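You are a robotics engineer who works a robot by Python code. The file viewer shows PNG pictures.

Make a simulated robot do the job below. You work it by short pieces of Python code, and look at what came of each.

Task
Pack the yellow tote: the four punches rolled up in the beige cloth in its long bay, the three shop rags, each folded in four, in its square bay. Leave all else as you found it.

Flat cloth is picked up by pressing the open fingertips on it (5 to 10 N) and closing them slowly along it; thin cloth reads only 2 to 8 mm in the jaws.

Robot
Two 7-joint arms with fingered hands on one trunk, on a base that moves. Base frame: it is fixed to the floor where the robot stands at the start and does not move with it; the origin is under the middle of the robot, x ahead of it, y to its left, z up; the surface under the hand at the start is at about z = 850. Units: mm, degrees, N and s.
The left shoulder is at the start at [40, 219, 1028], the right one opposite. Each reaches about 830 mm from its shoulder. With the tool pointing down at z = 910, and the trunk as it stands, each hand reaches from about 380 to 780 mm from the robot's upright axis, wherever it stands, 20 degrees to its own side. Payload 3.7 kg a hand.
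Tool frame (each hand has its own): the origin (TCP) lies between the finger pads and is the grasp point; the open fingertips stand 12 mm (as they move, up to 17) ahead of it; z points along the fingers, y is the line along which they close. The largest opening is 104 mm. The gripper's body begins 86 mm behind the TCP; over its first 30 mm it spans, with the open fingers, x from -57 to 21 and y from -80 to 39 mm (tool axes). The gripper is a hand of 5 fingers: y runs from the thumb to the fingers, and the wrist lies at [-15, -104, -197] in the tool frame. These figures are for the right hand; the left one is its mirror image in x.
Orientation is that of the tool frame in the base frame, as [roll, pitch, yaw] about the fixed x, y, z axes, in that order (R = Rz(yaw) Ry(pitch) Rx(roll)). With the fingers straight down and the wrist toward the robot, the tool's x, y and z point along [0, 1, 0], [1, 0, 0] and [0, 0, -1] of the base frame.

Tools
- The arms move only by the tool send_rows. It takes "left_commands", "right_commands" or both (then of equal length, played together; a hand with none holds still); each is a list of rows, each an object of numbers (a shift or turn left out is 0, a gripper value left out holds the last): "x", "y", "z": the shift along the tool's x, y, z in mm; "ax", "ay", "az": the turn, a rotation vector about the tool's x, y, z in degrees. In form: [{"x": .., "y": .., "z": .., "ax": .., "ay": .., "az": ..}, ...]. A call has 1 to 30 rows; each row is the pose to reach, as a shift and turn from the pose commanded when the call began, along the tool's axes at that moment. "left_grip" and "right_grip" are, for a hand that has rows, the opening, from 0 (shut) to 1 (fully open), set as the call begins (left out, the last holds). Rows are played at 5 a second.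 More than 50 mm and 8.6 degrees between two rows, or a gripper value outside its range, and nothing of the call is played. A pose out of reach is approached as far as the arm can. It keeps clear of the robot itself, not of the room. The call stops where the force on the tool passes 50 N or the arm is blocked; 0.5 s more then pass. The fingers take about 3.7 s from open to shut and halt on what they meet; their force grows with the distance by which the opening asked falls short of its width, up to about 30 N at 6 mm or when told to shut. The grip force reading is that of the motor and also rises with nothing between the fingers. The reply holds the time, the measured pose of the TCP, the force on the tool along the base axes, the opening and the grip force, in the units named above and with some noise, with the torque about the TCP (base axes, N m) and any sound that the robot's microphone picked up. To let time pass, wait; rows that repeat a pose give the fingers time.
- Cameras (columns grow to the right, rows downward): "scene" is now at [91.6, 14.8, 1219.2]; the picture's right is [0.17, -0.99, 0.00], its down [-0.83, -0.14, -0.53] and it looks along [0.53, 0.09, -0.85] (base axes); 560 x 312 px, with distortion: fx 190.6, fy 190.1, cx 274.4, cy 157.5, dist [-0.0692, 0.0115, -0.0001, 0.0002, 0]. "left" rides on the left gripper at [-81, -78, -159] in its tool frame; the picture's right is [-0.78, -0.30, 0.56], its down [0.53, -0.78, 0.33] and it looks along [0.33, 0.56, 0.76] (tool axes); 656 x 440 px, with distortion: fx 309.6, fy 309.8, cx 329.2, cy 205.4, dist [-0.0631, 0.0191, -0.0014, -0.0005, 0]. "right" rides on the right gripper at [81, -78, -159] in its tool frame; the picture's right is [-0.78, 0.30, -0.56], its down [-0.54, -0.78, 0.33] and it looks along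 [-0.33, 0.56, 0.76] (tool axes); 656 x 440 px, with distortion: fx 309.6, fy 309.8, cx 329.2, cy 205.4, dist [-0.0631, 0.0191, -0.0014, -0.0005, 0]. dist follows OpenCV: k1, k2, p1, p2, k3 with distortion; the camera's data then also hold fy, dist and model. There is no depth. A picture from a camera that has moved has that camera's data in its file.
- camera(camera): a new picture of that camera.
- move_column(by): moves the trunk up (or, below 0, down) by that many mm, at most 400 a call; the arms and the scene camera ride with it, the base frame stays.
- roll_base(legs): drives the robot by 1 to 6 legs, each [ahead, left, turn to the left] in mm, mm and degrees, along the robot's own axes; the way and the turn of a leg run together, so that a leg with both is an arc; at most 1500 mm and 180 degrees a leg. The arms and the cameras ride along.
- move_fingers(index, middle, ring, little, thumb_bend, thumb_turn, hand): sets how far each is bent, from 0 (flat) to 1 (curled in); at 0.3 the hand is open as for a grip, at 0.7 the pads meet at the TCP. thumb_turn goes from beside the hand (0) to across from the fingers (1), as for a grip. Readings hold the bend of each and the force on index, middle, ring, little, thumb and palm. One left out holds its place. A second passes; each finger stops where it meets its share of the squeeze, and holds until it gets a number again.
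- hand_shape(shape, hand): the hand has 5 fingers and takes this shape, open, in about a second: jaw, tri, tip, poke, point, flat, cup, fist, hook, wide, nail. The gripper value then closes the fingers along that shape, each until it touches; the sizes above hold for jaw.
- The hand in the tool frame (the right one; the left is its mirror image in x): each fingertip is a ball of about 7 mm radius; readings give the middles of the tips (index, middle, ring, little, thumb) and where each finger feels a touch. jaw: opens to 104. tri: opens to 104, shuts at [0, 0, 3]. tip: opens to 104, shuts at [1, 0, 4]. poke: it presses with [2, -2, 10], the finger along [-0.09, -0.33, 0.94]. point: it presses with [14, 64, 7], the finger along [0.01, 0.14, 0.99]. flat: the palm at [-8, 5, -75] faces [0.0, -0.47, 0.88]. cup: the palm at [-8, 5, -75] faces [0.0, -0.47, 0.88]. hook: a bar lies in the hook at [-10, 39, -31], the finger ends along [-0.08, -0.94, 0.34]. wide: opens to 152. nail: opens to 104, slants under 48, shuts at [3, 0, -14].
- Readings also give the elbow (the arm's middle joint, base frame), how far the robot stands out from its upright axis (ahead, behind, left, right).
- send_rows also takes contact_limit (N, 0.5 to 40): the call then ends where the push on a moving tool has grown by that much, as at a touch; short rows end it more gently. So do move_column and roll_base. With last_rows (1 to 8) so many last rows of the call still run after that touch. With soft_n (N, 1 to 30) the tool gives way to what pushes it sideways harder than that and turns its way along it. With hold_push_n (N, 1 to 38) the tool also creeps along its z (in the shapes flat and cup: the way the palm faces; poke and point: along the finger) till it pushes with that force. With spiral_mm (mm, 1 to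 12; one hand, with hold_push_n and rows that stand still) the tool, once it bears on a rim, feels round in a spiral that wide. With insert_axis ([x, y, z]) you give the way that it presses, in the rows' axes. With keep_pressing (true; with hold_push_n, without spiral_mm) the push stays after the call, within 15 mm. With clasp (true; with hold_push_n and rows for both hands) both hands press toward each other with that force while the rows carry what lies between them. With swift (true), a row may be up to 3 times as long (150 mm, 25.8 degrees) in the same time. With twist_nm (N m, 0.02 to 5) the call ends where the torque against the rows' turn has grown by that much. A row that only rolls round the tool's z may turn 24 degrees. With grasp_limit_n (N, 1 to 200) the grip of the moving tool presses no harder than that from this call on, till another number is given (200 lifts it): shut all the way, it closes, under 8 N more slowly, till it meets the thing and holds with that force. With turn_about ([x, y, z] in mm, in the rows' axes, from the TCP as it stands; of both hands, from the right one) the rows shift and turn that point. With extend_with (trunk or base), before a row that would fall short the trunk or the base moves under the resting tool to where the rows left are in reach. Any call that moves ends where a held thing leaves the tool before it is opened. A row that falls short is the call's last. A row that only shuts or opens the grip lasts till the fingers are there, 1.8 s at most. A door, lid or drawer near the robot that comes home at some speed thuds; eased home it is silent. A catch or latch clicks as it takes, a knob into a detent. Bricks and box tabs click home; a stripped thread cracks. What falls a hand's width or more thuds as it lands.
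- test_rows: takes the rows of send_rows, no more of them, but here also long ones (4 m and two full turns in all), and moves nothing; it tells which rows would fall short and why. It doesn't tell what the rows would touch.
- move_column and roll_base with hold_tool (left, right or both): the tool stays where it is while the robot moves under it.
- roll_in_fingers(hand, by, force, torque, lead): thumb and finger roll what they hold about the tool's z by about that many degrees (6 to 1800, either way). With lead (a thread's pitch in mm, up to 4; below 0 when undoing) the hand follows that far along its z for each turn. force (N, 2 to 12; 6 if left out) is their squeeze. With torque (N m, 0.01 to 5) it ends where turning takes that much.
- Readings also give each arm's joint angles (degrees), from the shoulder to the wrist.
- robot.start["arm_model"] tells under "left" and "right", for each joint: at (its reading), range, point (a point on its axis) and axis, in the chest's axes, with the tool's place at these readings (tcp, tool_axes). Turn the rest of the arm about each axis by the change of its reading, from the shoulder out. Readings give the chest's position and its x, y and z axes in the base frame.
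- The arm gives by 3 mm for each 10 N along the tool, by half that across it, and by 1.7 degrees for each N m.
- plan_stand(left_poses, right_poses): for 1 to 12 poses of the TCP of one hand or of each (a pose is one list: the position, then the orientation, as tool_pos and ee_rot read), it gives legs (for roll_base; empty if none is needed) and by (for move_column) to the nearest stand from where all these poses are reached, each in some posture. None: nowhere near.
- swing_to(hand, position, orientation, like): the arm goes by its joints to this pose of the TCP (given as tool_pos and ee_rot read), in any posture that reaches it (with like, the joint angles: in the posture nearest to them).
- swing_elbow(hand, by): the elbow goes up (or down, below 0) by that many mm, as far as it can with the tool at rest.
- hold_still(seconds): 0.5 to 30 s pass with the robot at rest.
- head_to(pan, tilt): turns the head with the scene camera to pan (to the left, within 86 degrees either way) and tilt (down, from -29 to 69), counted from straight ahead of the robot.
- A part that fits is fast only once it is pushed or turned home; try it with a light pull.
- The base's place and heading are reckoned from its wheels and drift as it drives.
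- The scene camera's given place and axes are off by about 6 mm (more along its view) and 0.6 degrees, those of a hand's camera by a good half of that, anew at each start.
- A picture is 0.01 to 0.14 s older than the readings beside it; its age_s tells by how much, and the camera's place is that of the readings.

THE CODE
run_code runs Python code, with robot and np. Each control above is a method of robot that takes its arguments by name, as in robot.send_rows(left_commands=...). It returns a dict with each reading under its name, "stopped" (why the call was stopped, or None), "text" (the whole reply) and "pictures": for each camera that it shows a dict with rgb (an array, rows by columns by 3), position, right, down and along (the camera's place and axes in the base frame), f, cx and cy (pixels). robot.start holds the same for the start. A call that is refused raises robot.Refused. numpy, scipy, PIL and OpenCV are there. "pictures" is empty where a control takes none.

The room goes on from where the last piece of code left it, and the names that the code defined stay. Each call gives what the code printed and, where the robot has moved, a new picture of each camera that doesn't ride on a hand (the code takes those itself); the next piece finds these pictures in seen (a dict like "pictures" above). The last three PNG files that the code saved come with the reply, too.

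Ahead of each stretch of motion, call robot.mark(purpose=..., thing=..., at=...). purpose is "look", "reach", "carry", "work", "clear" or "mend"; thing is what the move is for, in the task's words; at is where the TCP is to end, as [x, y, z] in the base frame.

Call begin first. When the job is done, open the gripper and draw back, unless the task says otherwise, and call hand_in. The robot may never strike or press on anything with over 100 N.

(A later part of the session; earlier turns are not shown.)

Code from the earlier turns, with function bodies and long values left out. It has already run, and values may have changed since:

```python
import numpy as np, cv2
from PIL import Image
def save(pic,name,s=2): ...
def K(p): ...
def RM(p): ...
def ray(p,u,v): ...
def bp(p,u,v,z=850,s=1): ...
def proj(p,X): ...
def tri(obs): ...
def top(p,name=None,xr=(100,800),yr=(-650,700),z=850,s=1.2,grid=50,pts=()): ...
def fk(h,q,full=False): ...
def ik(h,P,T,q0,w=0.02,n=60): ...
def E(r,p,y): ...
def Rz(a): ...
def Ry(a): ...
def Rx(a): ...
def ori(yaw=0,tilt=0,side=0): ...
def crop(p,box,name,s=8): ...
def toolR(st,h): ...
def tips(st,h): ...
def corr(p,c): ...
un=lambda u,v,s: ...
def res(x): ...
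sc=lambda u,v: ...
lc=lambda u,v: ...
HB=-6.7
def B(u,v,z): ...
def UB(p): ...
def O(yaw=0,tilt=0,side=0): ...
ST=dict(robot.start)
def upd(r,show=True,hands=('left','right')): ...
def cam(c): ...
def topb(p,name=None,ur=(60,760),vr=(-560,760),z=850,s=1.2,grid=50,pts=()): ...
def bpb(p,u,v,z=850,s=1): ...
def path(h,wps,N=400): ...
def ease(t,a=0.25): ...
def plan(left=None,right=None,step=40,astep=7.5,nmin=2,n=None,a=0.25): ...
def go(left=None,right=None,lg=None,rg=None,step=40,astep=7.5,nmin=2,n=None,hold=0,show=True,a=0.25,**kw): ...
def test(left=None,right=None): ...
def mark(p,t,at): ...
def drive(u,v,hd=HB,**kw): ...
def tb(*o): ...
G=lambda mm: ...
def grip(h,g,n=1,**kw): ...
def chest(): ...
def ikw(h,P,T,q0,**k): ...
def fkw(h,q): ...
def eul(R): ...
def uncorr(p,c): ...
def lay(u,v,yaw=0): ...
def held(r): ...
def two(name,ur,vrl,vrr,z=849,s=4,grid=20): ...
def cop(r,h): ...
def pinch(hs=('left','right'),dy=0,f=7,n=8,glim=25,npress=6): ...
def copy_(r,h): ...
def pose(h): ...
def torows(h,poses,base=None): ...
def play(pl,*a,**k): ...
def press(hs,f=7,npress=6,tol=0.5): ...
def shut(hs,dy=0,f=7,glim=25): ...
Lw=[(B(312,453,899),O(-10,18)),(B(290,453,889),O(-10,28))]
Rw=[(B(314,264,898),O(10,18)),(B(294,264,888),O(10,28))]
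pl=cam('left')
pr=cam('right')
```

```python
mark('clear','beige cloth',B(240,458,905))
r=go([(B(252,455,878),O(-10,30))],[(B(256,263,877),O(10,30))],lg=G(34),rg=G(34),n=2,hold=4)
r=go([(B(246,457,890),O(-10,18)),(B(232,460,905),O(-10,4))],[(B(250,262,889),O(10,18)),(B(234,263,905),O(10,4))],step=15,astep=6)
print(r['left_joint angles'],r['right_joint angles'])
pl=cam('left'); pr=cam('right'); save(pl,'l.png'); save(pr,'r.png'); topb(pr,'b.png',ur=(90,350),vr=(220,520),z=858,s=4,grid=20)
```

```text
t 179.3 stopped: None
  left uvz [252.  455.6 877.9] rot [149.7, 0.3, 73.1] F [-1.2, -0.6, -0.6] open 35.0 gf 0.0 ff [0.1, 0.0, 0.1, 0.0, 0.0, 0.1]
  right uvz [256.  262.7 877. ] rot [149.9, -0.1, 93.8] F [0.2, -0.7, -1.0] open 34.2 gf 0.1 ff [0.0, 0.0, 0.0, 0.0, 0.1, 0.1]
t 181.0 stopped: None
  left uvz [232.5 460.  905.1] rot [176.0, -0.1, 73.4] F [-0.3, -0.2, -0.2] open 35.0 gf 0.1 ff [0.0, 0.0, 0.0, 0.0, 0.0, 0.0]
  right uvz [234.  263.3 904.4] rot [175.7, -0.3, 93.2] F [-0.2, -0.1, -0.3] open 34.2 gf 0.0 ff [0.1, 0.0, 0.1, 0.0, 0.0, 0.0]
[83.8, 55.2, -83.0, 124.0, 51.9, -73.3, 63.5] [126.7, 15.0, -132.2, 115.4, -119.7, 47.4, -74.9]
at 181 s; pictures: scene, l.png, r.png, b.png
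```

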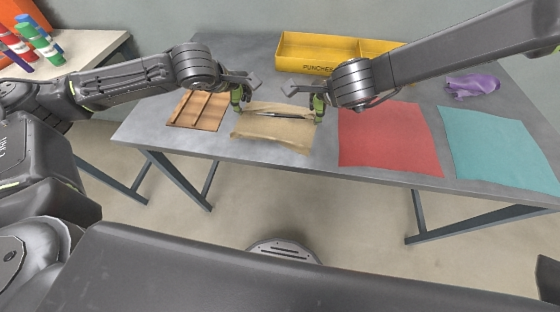

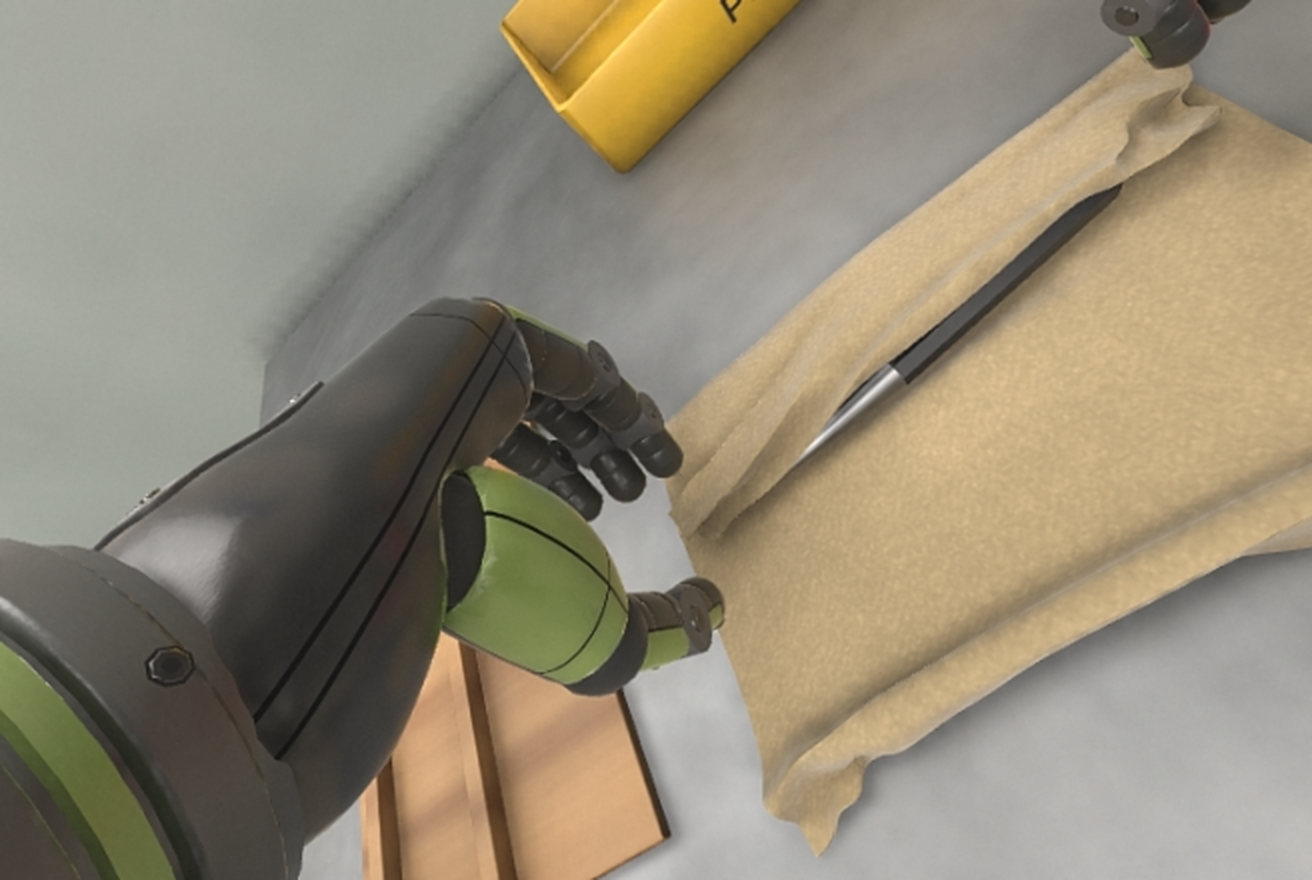

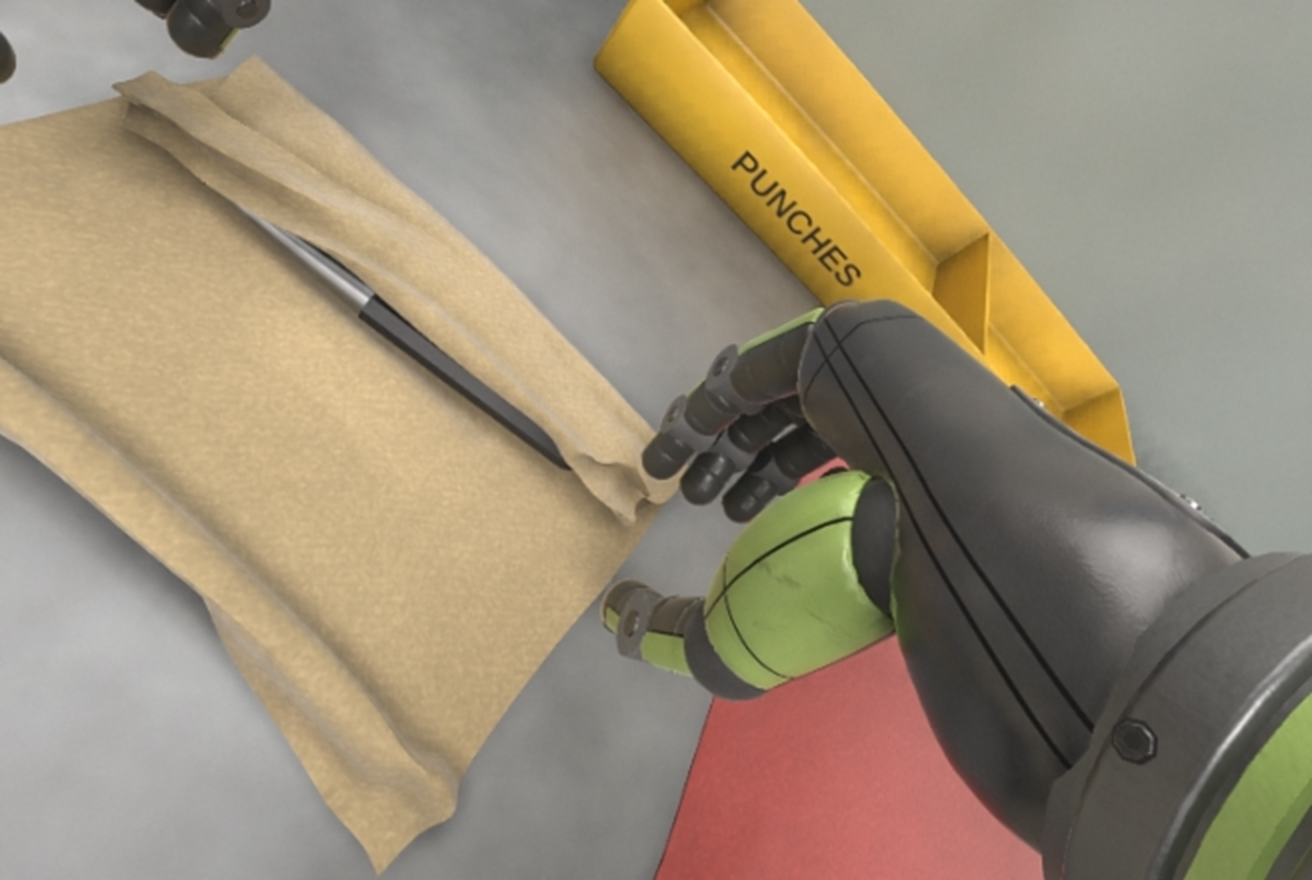

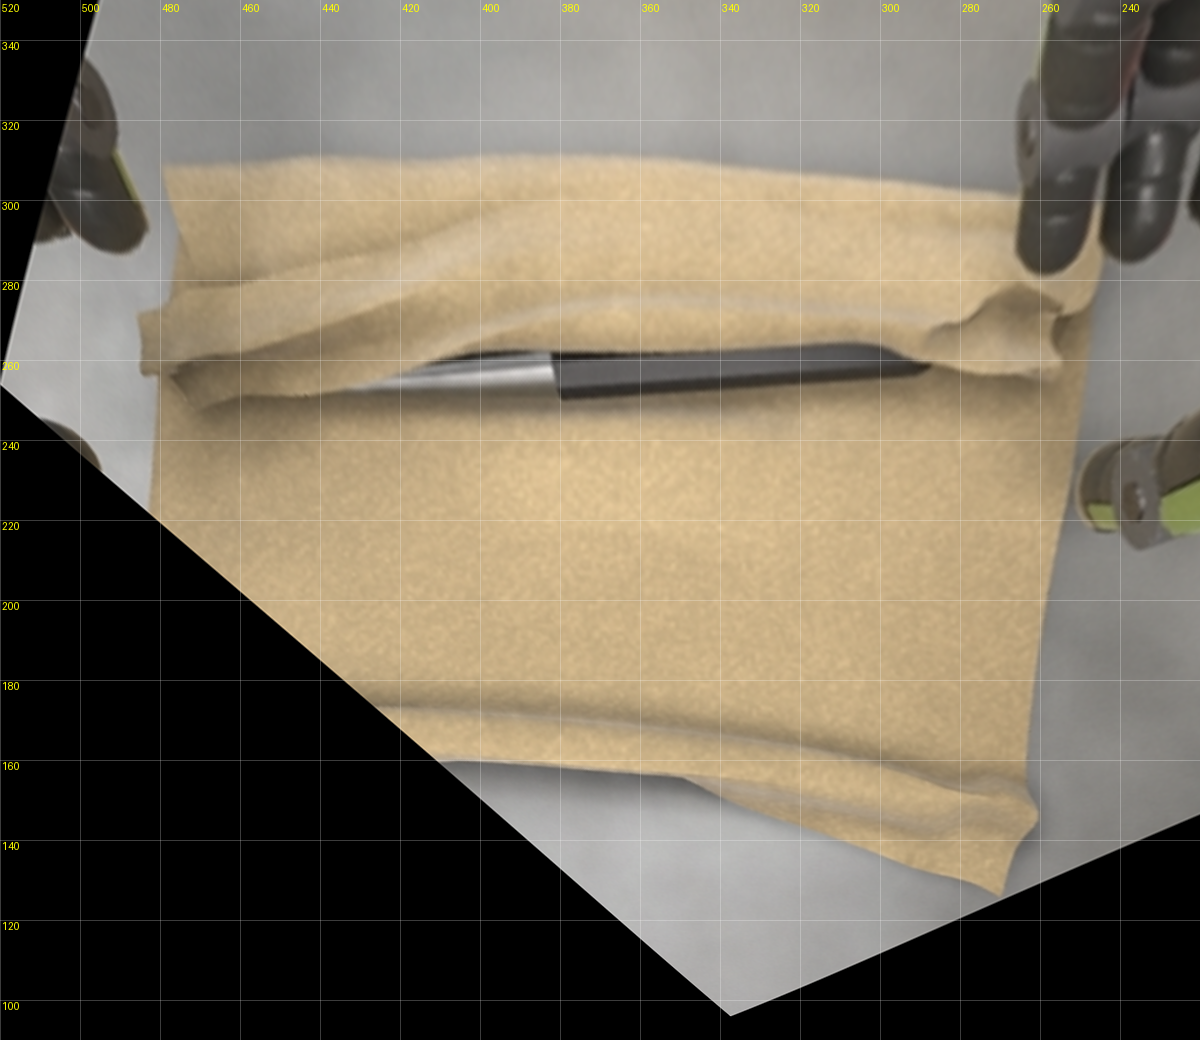

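```python
def avg(c,n=4):
    ps=[cam(c) for i in range(n)]; q=dict(ps[-1]); q['rgb']=np.mean([p['rgb'] for p in ps],0).round().astype(np.uint8); return q
def enh(p,box,name,s=6,g=2.2):
    im=Image.fromarray(p['rgb']).crop(box); im=im.resize((im.width*s,im.height*s),Image.BICUBIC); a=np.asarray(im).astype(float)
    b=cv2.GaussianBlur(a,(0,0),s*12); Image.fromarray(np.clip(b+(a-b)*g,0,255).astype(np.uint8)).save(name)
pl=avg('left'); pr=avg('right')
enh(pl,(325,15,620,285),'a.png',4); enh(pr,(45,20,345,275),'b.png',4)
```

```text
at 181 s; pictures: a.png, b.png
```

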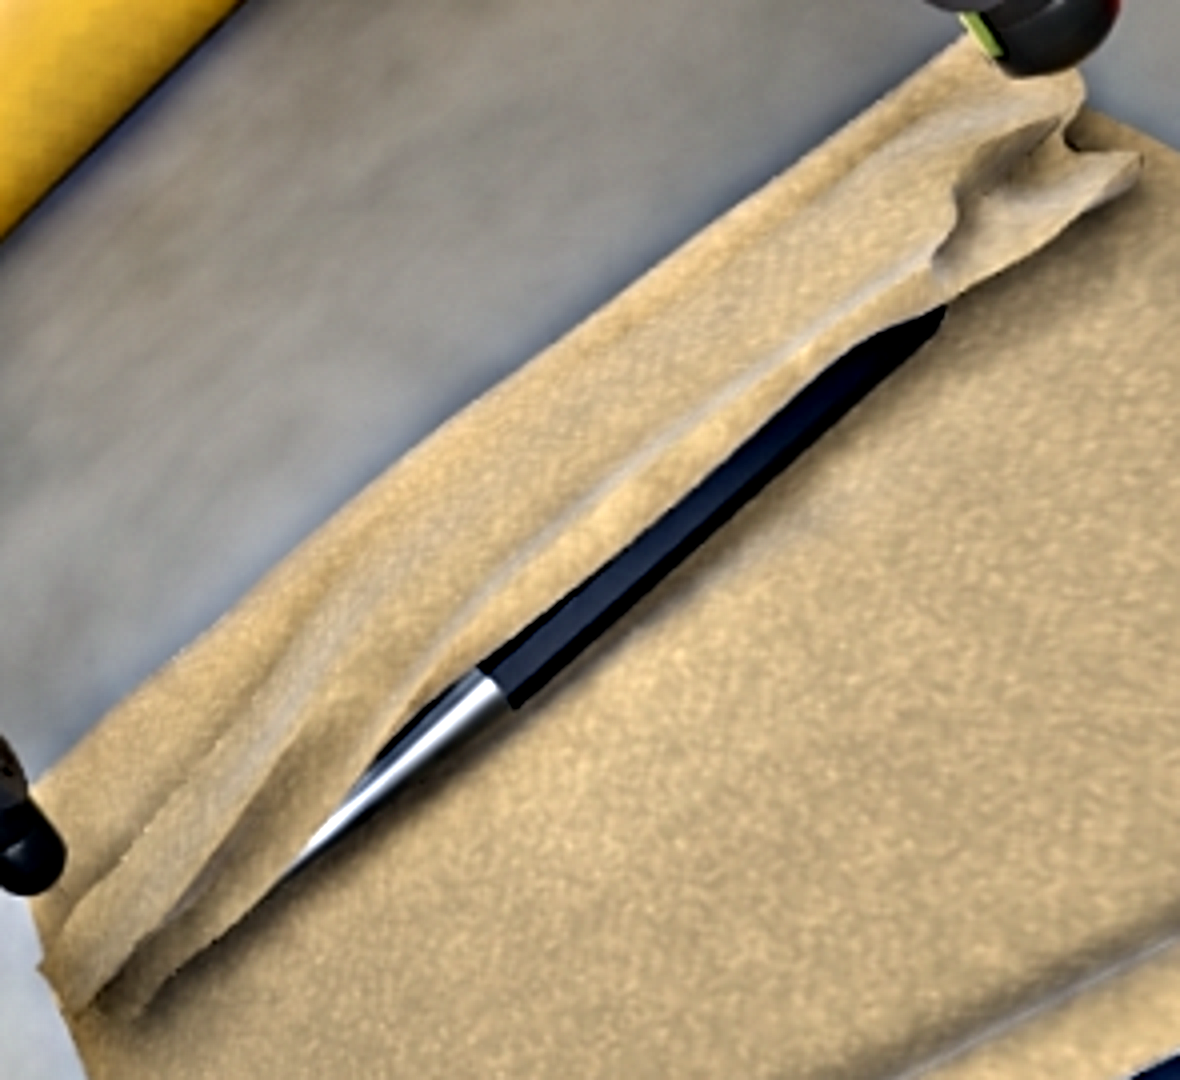

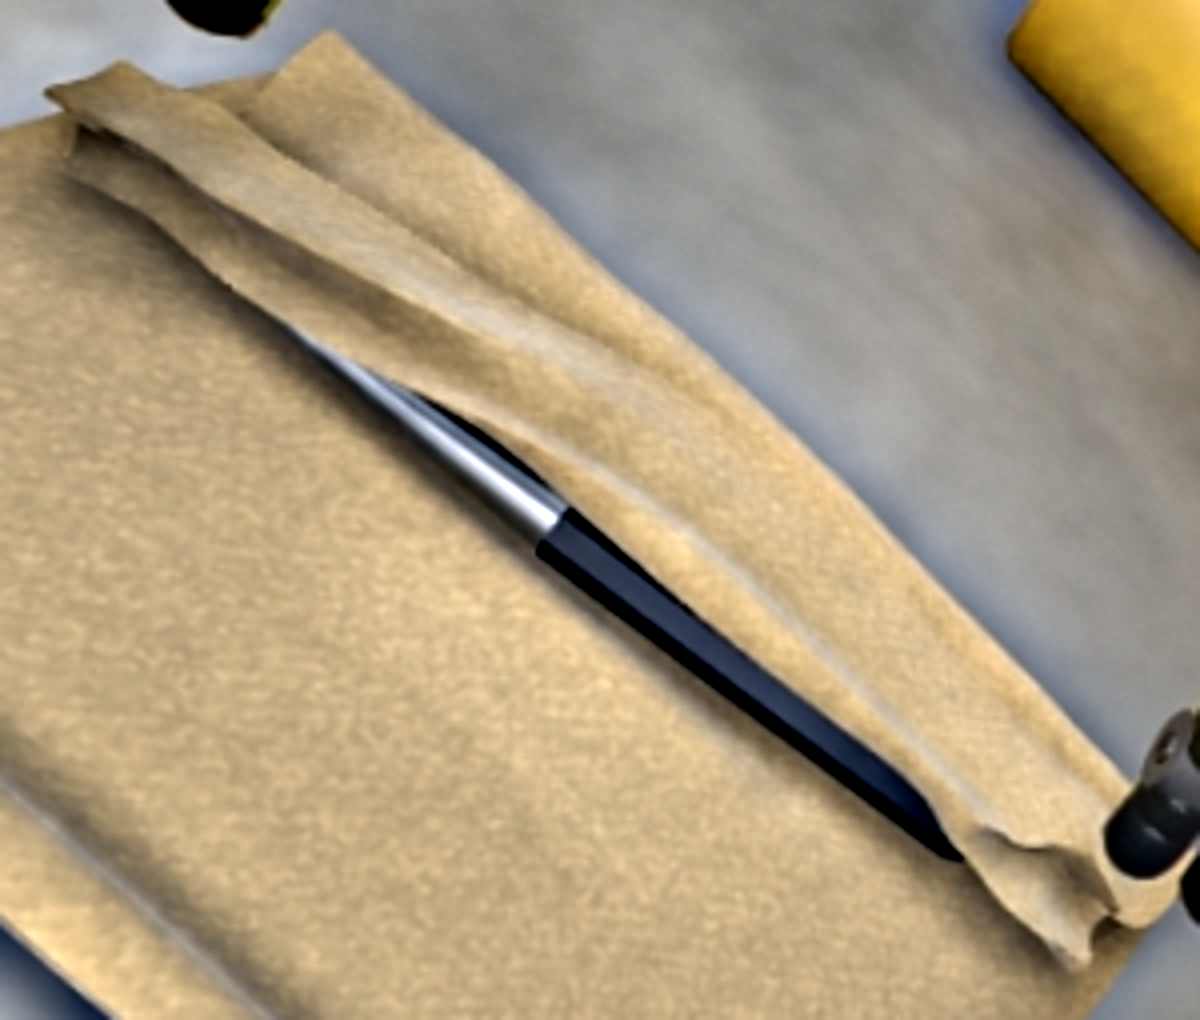

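```python
def tcp_for(tip,R,off):
    "TCP such that tool point off lies at bench point tip"
    return B(*tip)-R@np.array(off,float)
Rk=O(0,-15); offF=[8,25,4]
Lw=[(tcp_for((285,410,900),Rk,offF),O(-4,-8)),(tcp_for((291,366,882),Rk,offF),Rk)]
Rw=[(B(195,195,925),O(14,2)),(B(160,150,935),O(15,0))]
test(Lw,Rw)
mark('work','beige cloth',tcp_for((228,366,860),Rk,offF))
r=go(Lw,Rw,step=22)
pl=cam('left'); pr=cam('right'); save(pl,'l.png'); save(pr,'r.png')
```

```text
every row is in reach
left fingertips at the last pose, as now bent (base frame): [[329.0, 316.0, 883.0], [331.0, 333.0, 882.0], [334.0, 348.0, 886.0], [341.0, 363.0, 897.0], [283.0, 327.0, 896.0]]
right fingertips at the last pose, as now bent (base frame): [[199.0, 139.0, 931.0], [202.0, 123.0, 931.0], [204.0, 107.0, 935.0], [209.0, 91.0, 947.0], [152.0, 126.0, 932.0]]
t 183.9 stopped: None
  left uvz [267.6 357.5 891.9] rot [-164.9, -0.2, 83.4] F [0.6, 0.3, -0.1] open 35.0 gf 0.1 ff [0.0, 0.0, 0.0, 0.0, 0.0, 0.1]
  right uvz [160.2 149.8 935.3] rot [179.9, 0.2, 98.2] F [-0.2, 0.0, 0.1] open 34.2 gf 0.0 ff [0.0, 0.0, 0.1, 0.0, 0.0, 0.0]
at 184 s; pictures: scene, l.png, r.png
```

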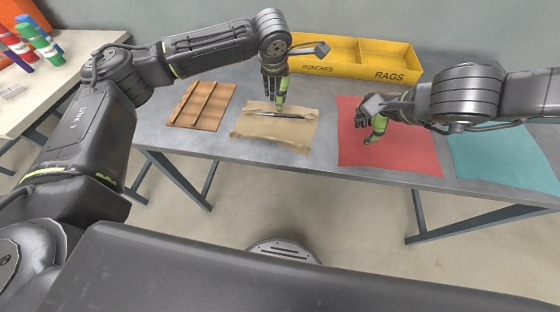

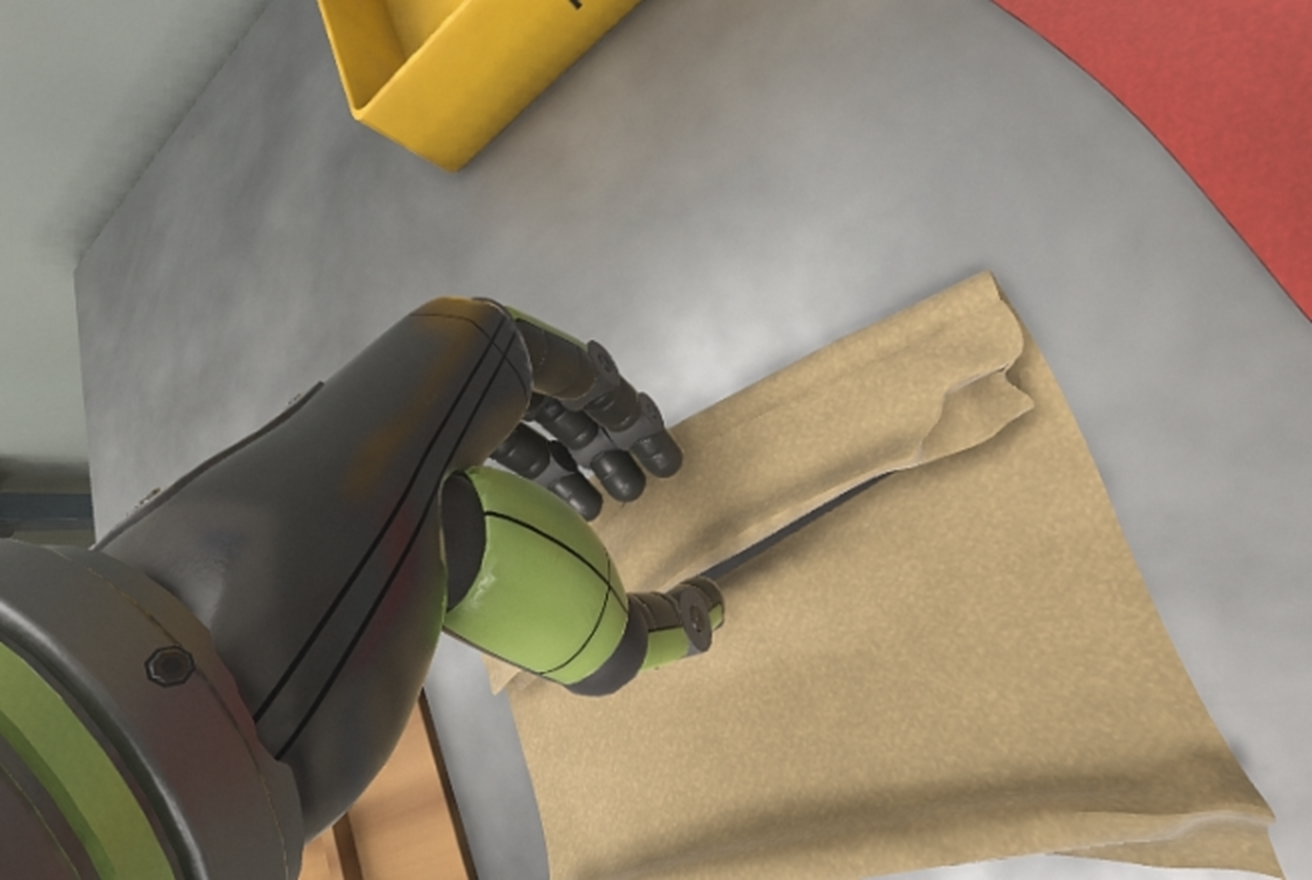

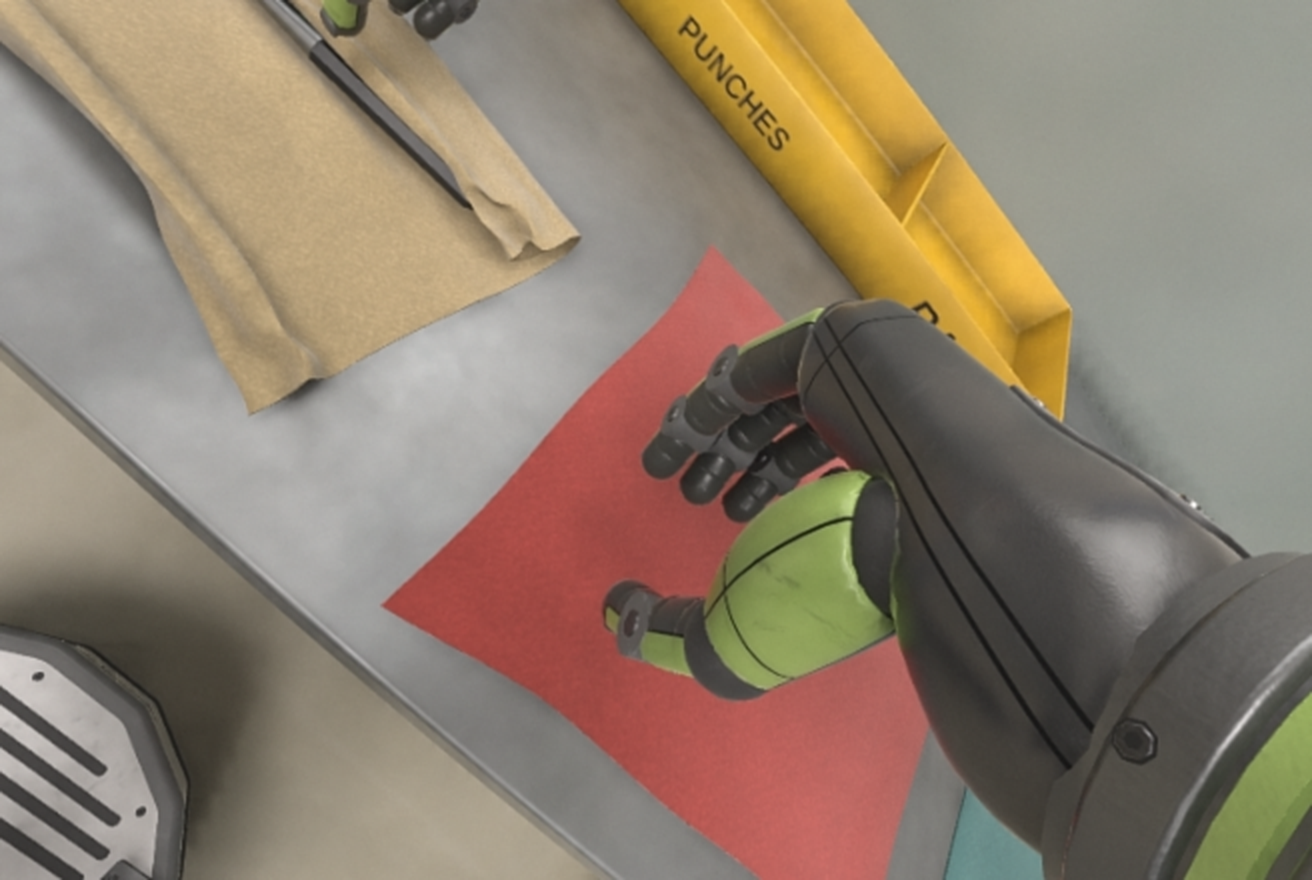

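```python
pl=avg('left',6); pr=avg('right',6)
enh(pl,(300,120,540,310),'a.png',5,3); enh(pr,(130,0,310,150),'b.png',7,2.5)
topb(pl,'c.png',ur=(220,330),vr=(230,420),z=866,s=6,grid=10,pts=[UB(t) for t in tips(ST,'left')[[0,1,2,4]]])
```

```text
at 184 s; pictures: a.png, b.png, c.png
```

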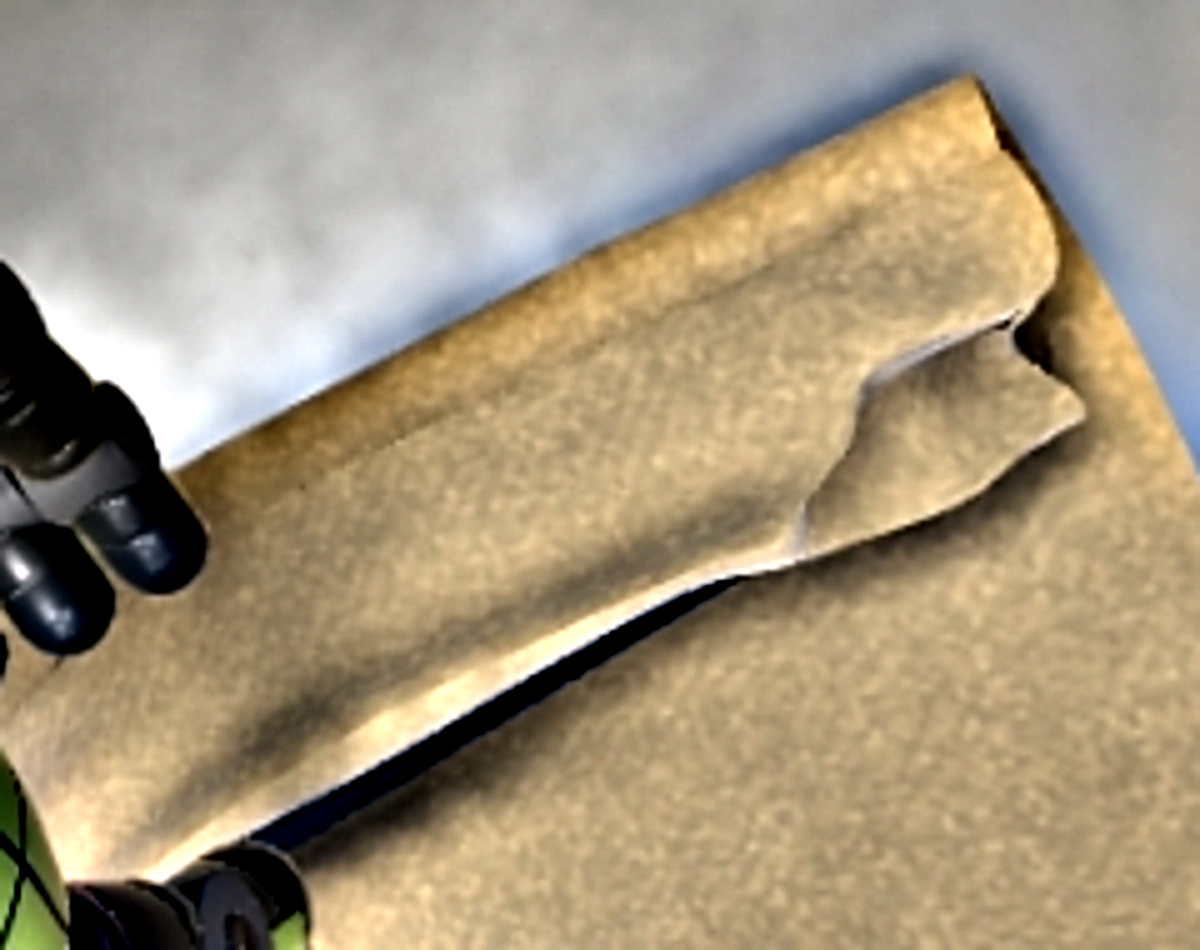

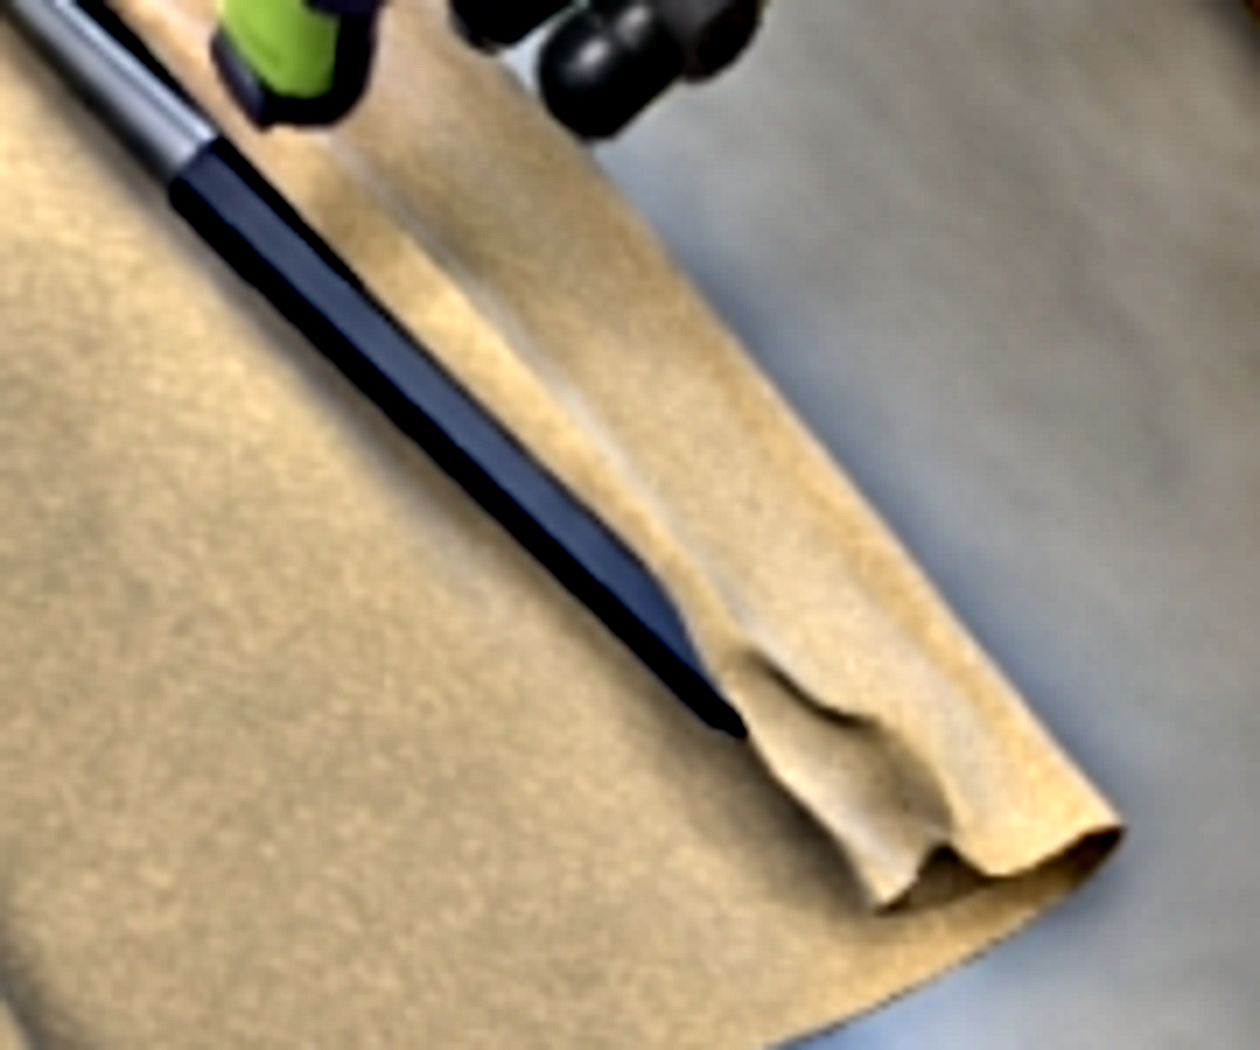

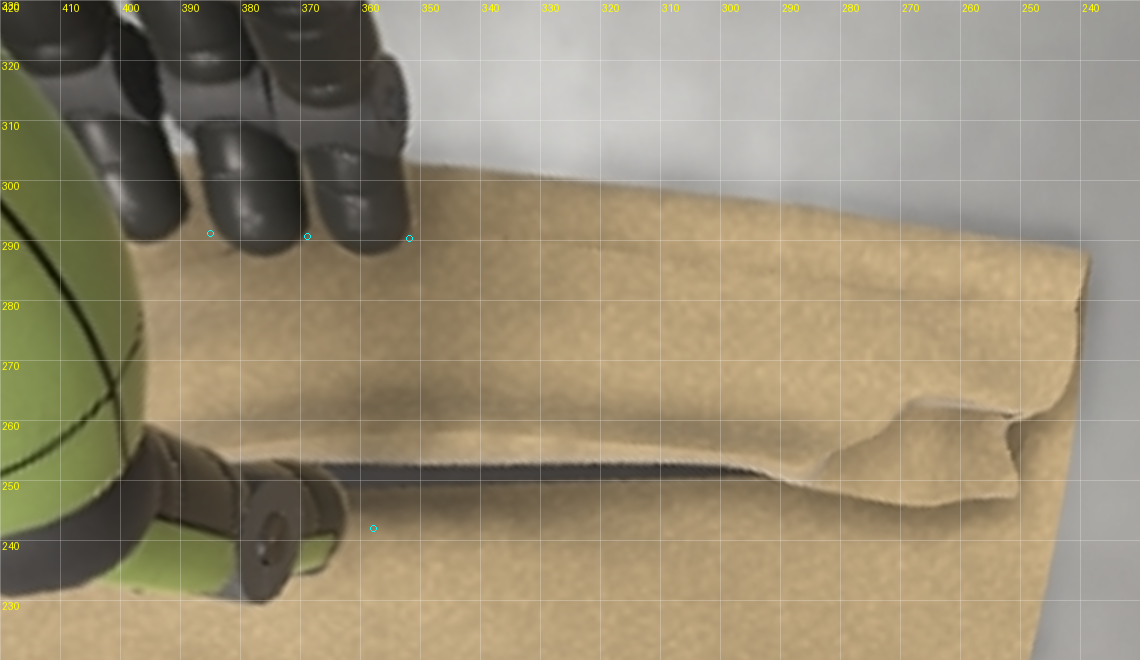

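```python
mark('work','beige cloth',tcp_for((245,366,866),Rk,offF))
r=go([(tcp_for((283,366,866),Rk,offF),Rk)],n=6,contact_limit=2,a=0.1)
t0=UB(tips(ST,'left')[:3].mean(0)); print(t0)
P,R=pose('left'); d=R.T@(Rz(HB)@np.array([-1,0,0.]))
rows=[dict(zip('xyz',(d*s).tolist())) for s in (3,7,11,15,19,23,27,30)]
r=upd(robot.send_rows(left_commands=rows,hold_push_n=2.5),hands=('left',)); print(UB(tips(ST,'left')[:3].mean(0)))
pl=cam('left'); pr=cam('right'); save(pl,'l.png'); crop(pr,(90,0,330,220),'b.png',5)
```

```text
t 185.7 stopped: stopped in row 6 (left hand): the force on the tool changed by as much as was asked; the commanded pose now lies on the row's line, as far along as the tool got
  left uvz [261.6 358.  880.7] rot [-165.0, -0.1, 83.4] F [1.2, 0.3, 2.3] open 33.6 gf 0.2 ff [0.1, 0.0, 0.1, 0.0, 0.0, 0.1]
[284.3 368.9 872.2]
t 187.8 stopped: None
  left uvz [232.2 358.4 880.8] rot [-165.0, -0.1, 83.4] F [1.1, 0.3, 1.2] open 34.2 gf 0.2 ff [0.0, 0.1, 0.0, 0.1, 0.1, 0.1]
[254.9 369.4 872.3]
at 188 s; pictures: scene, l.png, b.png
```

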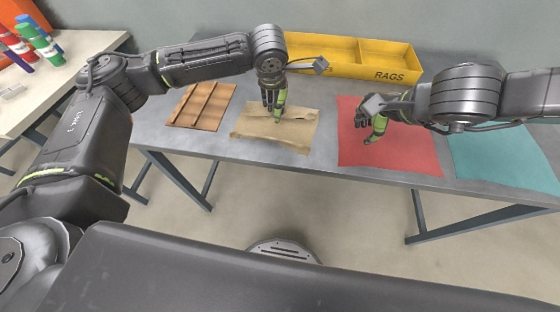

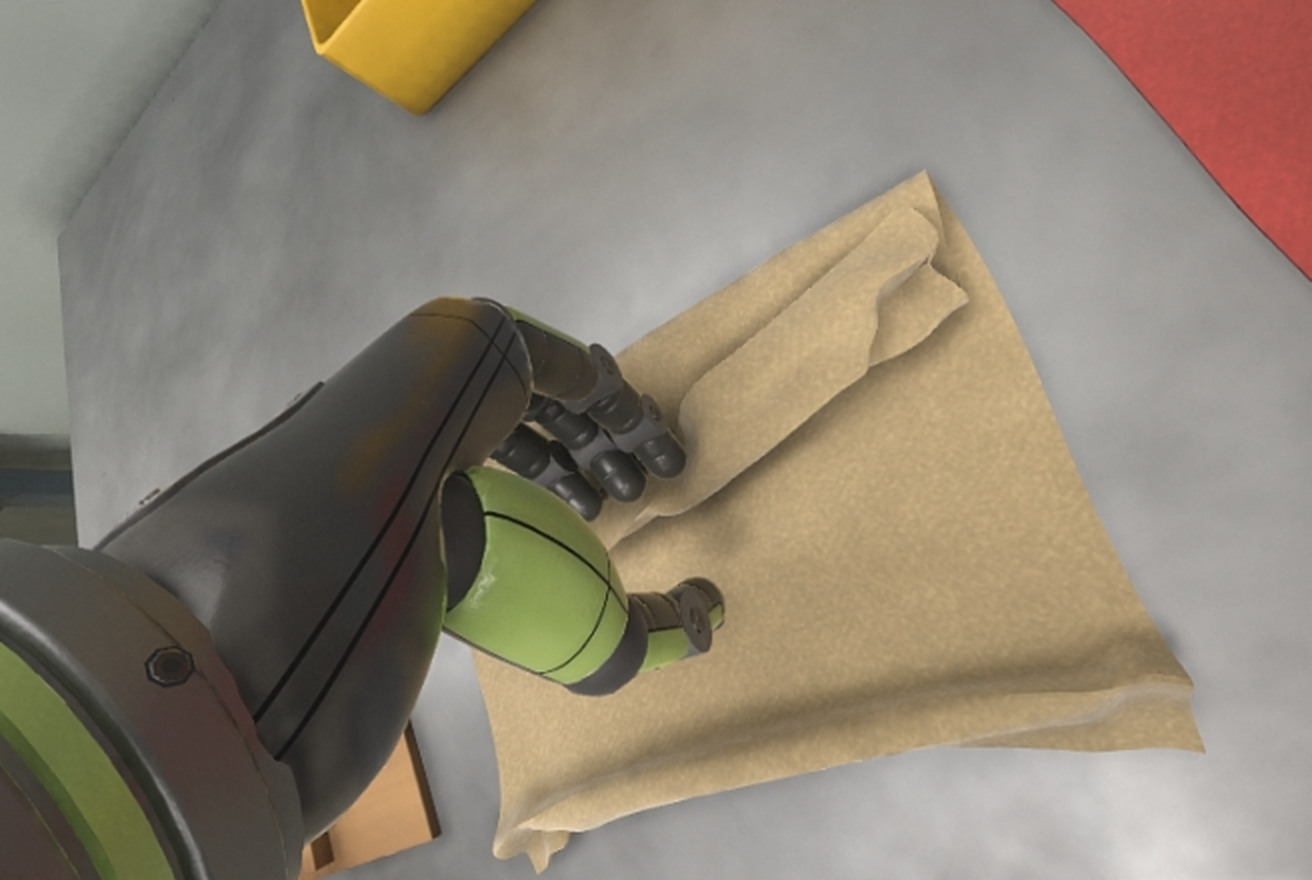

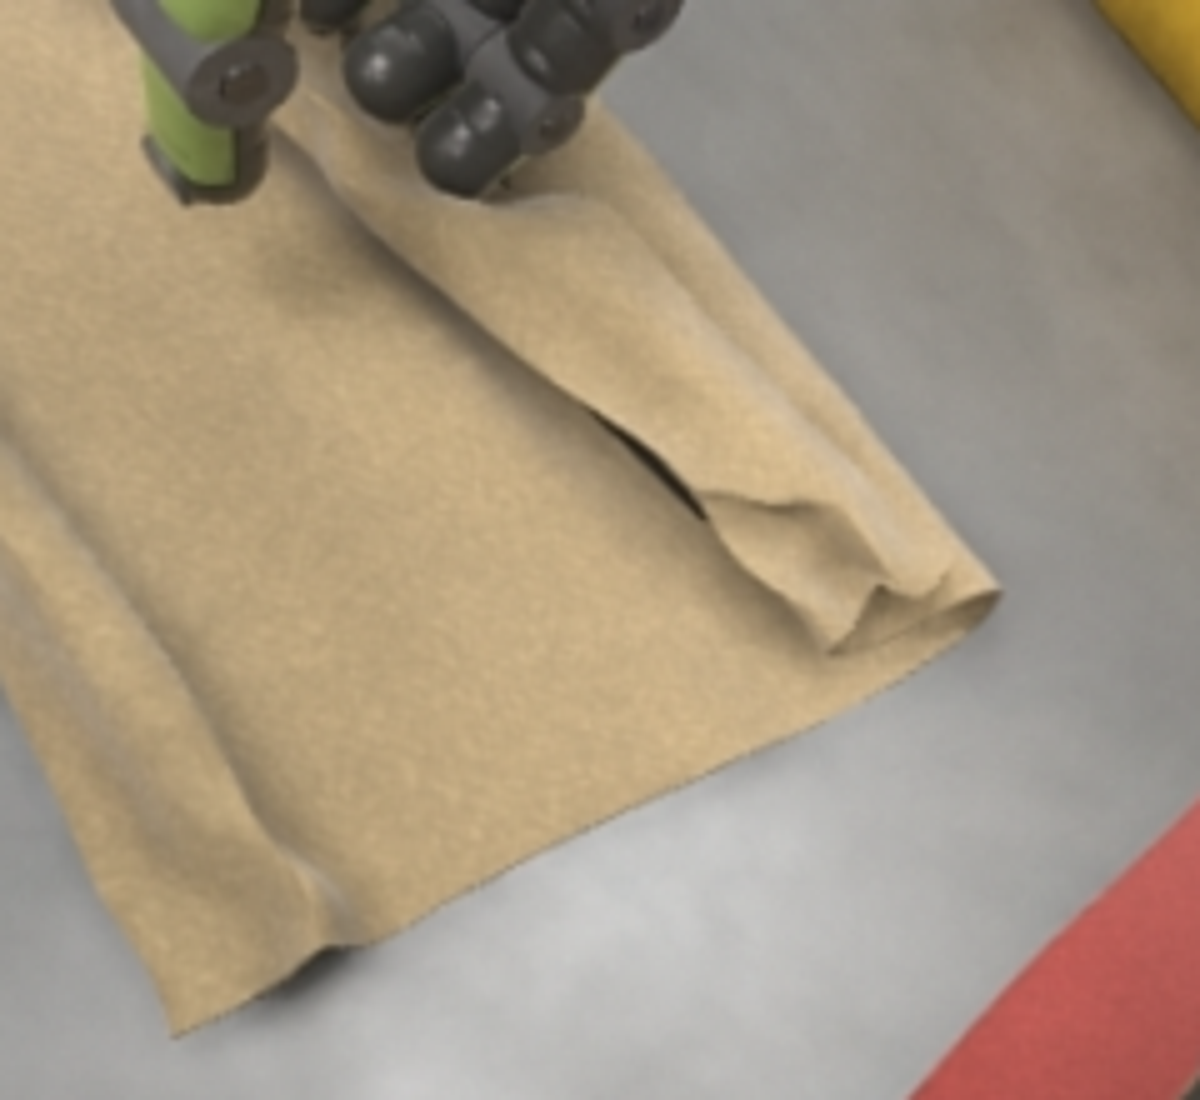

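```python
print(bpb(pl,680,512,866,2),bpb(pl,690,385,866,2),bpb(pl,800,425,866,2))
Lw=[(tcp_for((246,366,868.5),Rk,offF),Rk),(tcp_for((238,366,861),Rk,offF),Rk),(tcp_for((226,366,858.5),Rk,offF),Rk)]
r=go(Lw,step=4.5,contact_limit=6); print(UB(tips(ST,'left')[:3].mean(0)))
pl=cam('left'); pr=cam('right'); save(pl,'l.png'); crop(pr,(60,0,300,220),'b.png',5)
```

```text
[236.7 358.4 866. ] [271.9 334.4 866. ] [240.3 309.4 866. ]
t 190.3 stopped: None
  left uvz [202.8 357.3 871. ] rot [-165.3, -0.1, 83.3] F [0.3, 0.6, 4.3] open 34.2 gf 0.0 ff [0.1, 1.7, 0.1, 0.0, 0.0, 0.0]
[225.  367.9 862.2]
at 190 s; pictures: scene, l.png, b.png
```

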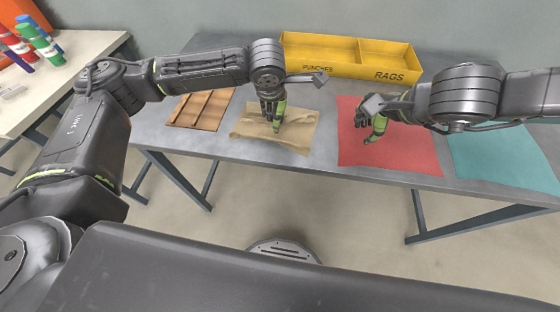

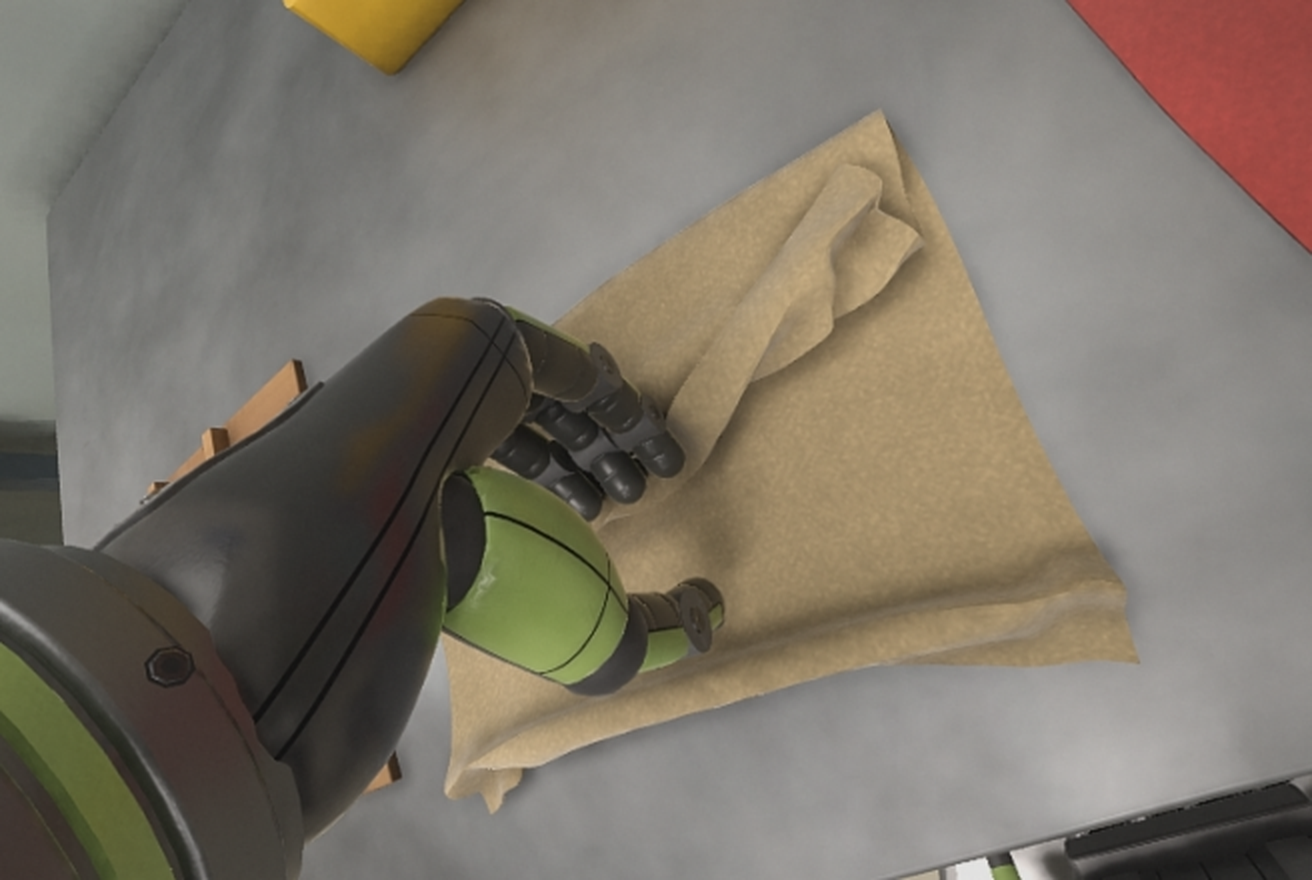

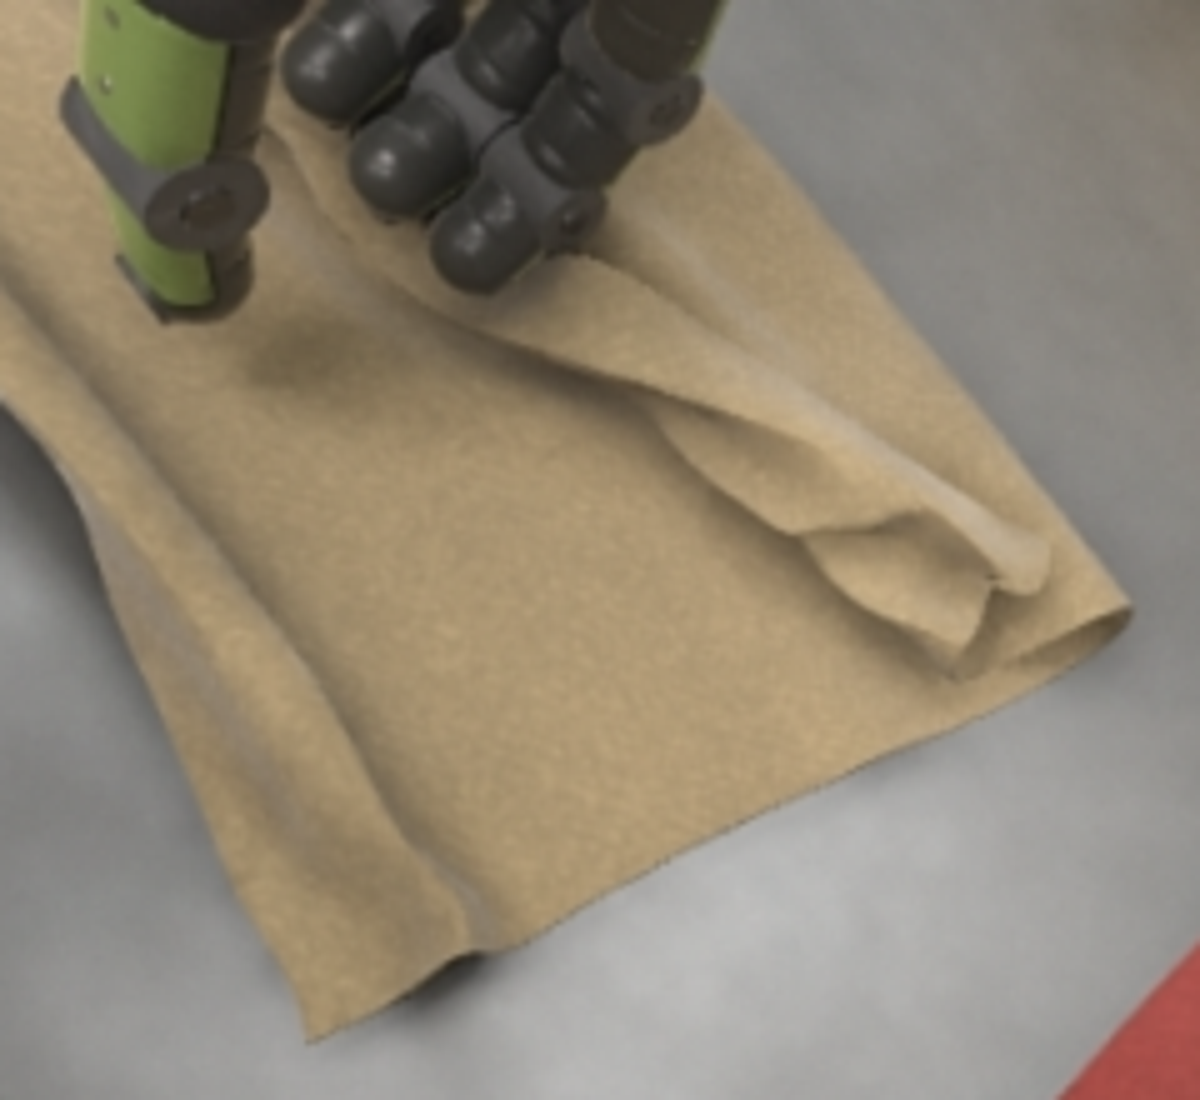

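```python
mark('reach','beige cloth with the punches',B(272,362,861))
r=go([(B(200,357,888),O(0,-12)),(B(250,360,903),O(0,-3)),(B(270,362,893),O(0,0))],lg=G(78),step=14,hold=2)
pl=cam('left'); pr=cam('right'); save(pl,'l.png'); crop(pr,(40,0,320,220),'b.png',5)
topb(pl,'c.png',ur=(190,340),vr=(230,480),z=858,s=5,grid=10,pts=[UB(t) for t in tips(ST,'left')[[0,1,2,4]]])
```

```text
t 193.2 stopped: None
  left uvz [269.5 362.1 890. ] rot [-179.6, -0.1, 83.2] F [-0.3, -0.1, -0.1] open 77.0 gf 0.0 ff [0.0, 0.1, 0.0, 0.0, 0.0, 0.0]
at 193 s; pictures: scene, l.png, b.png, c.png
```

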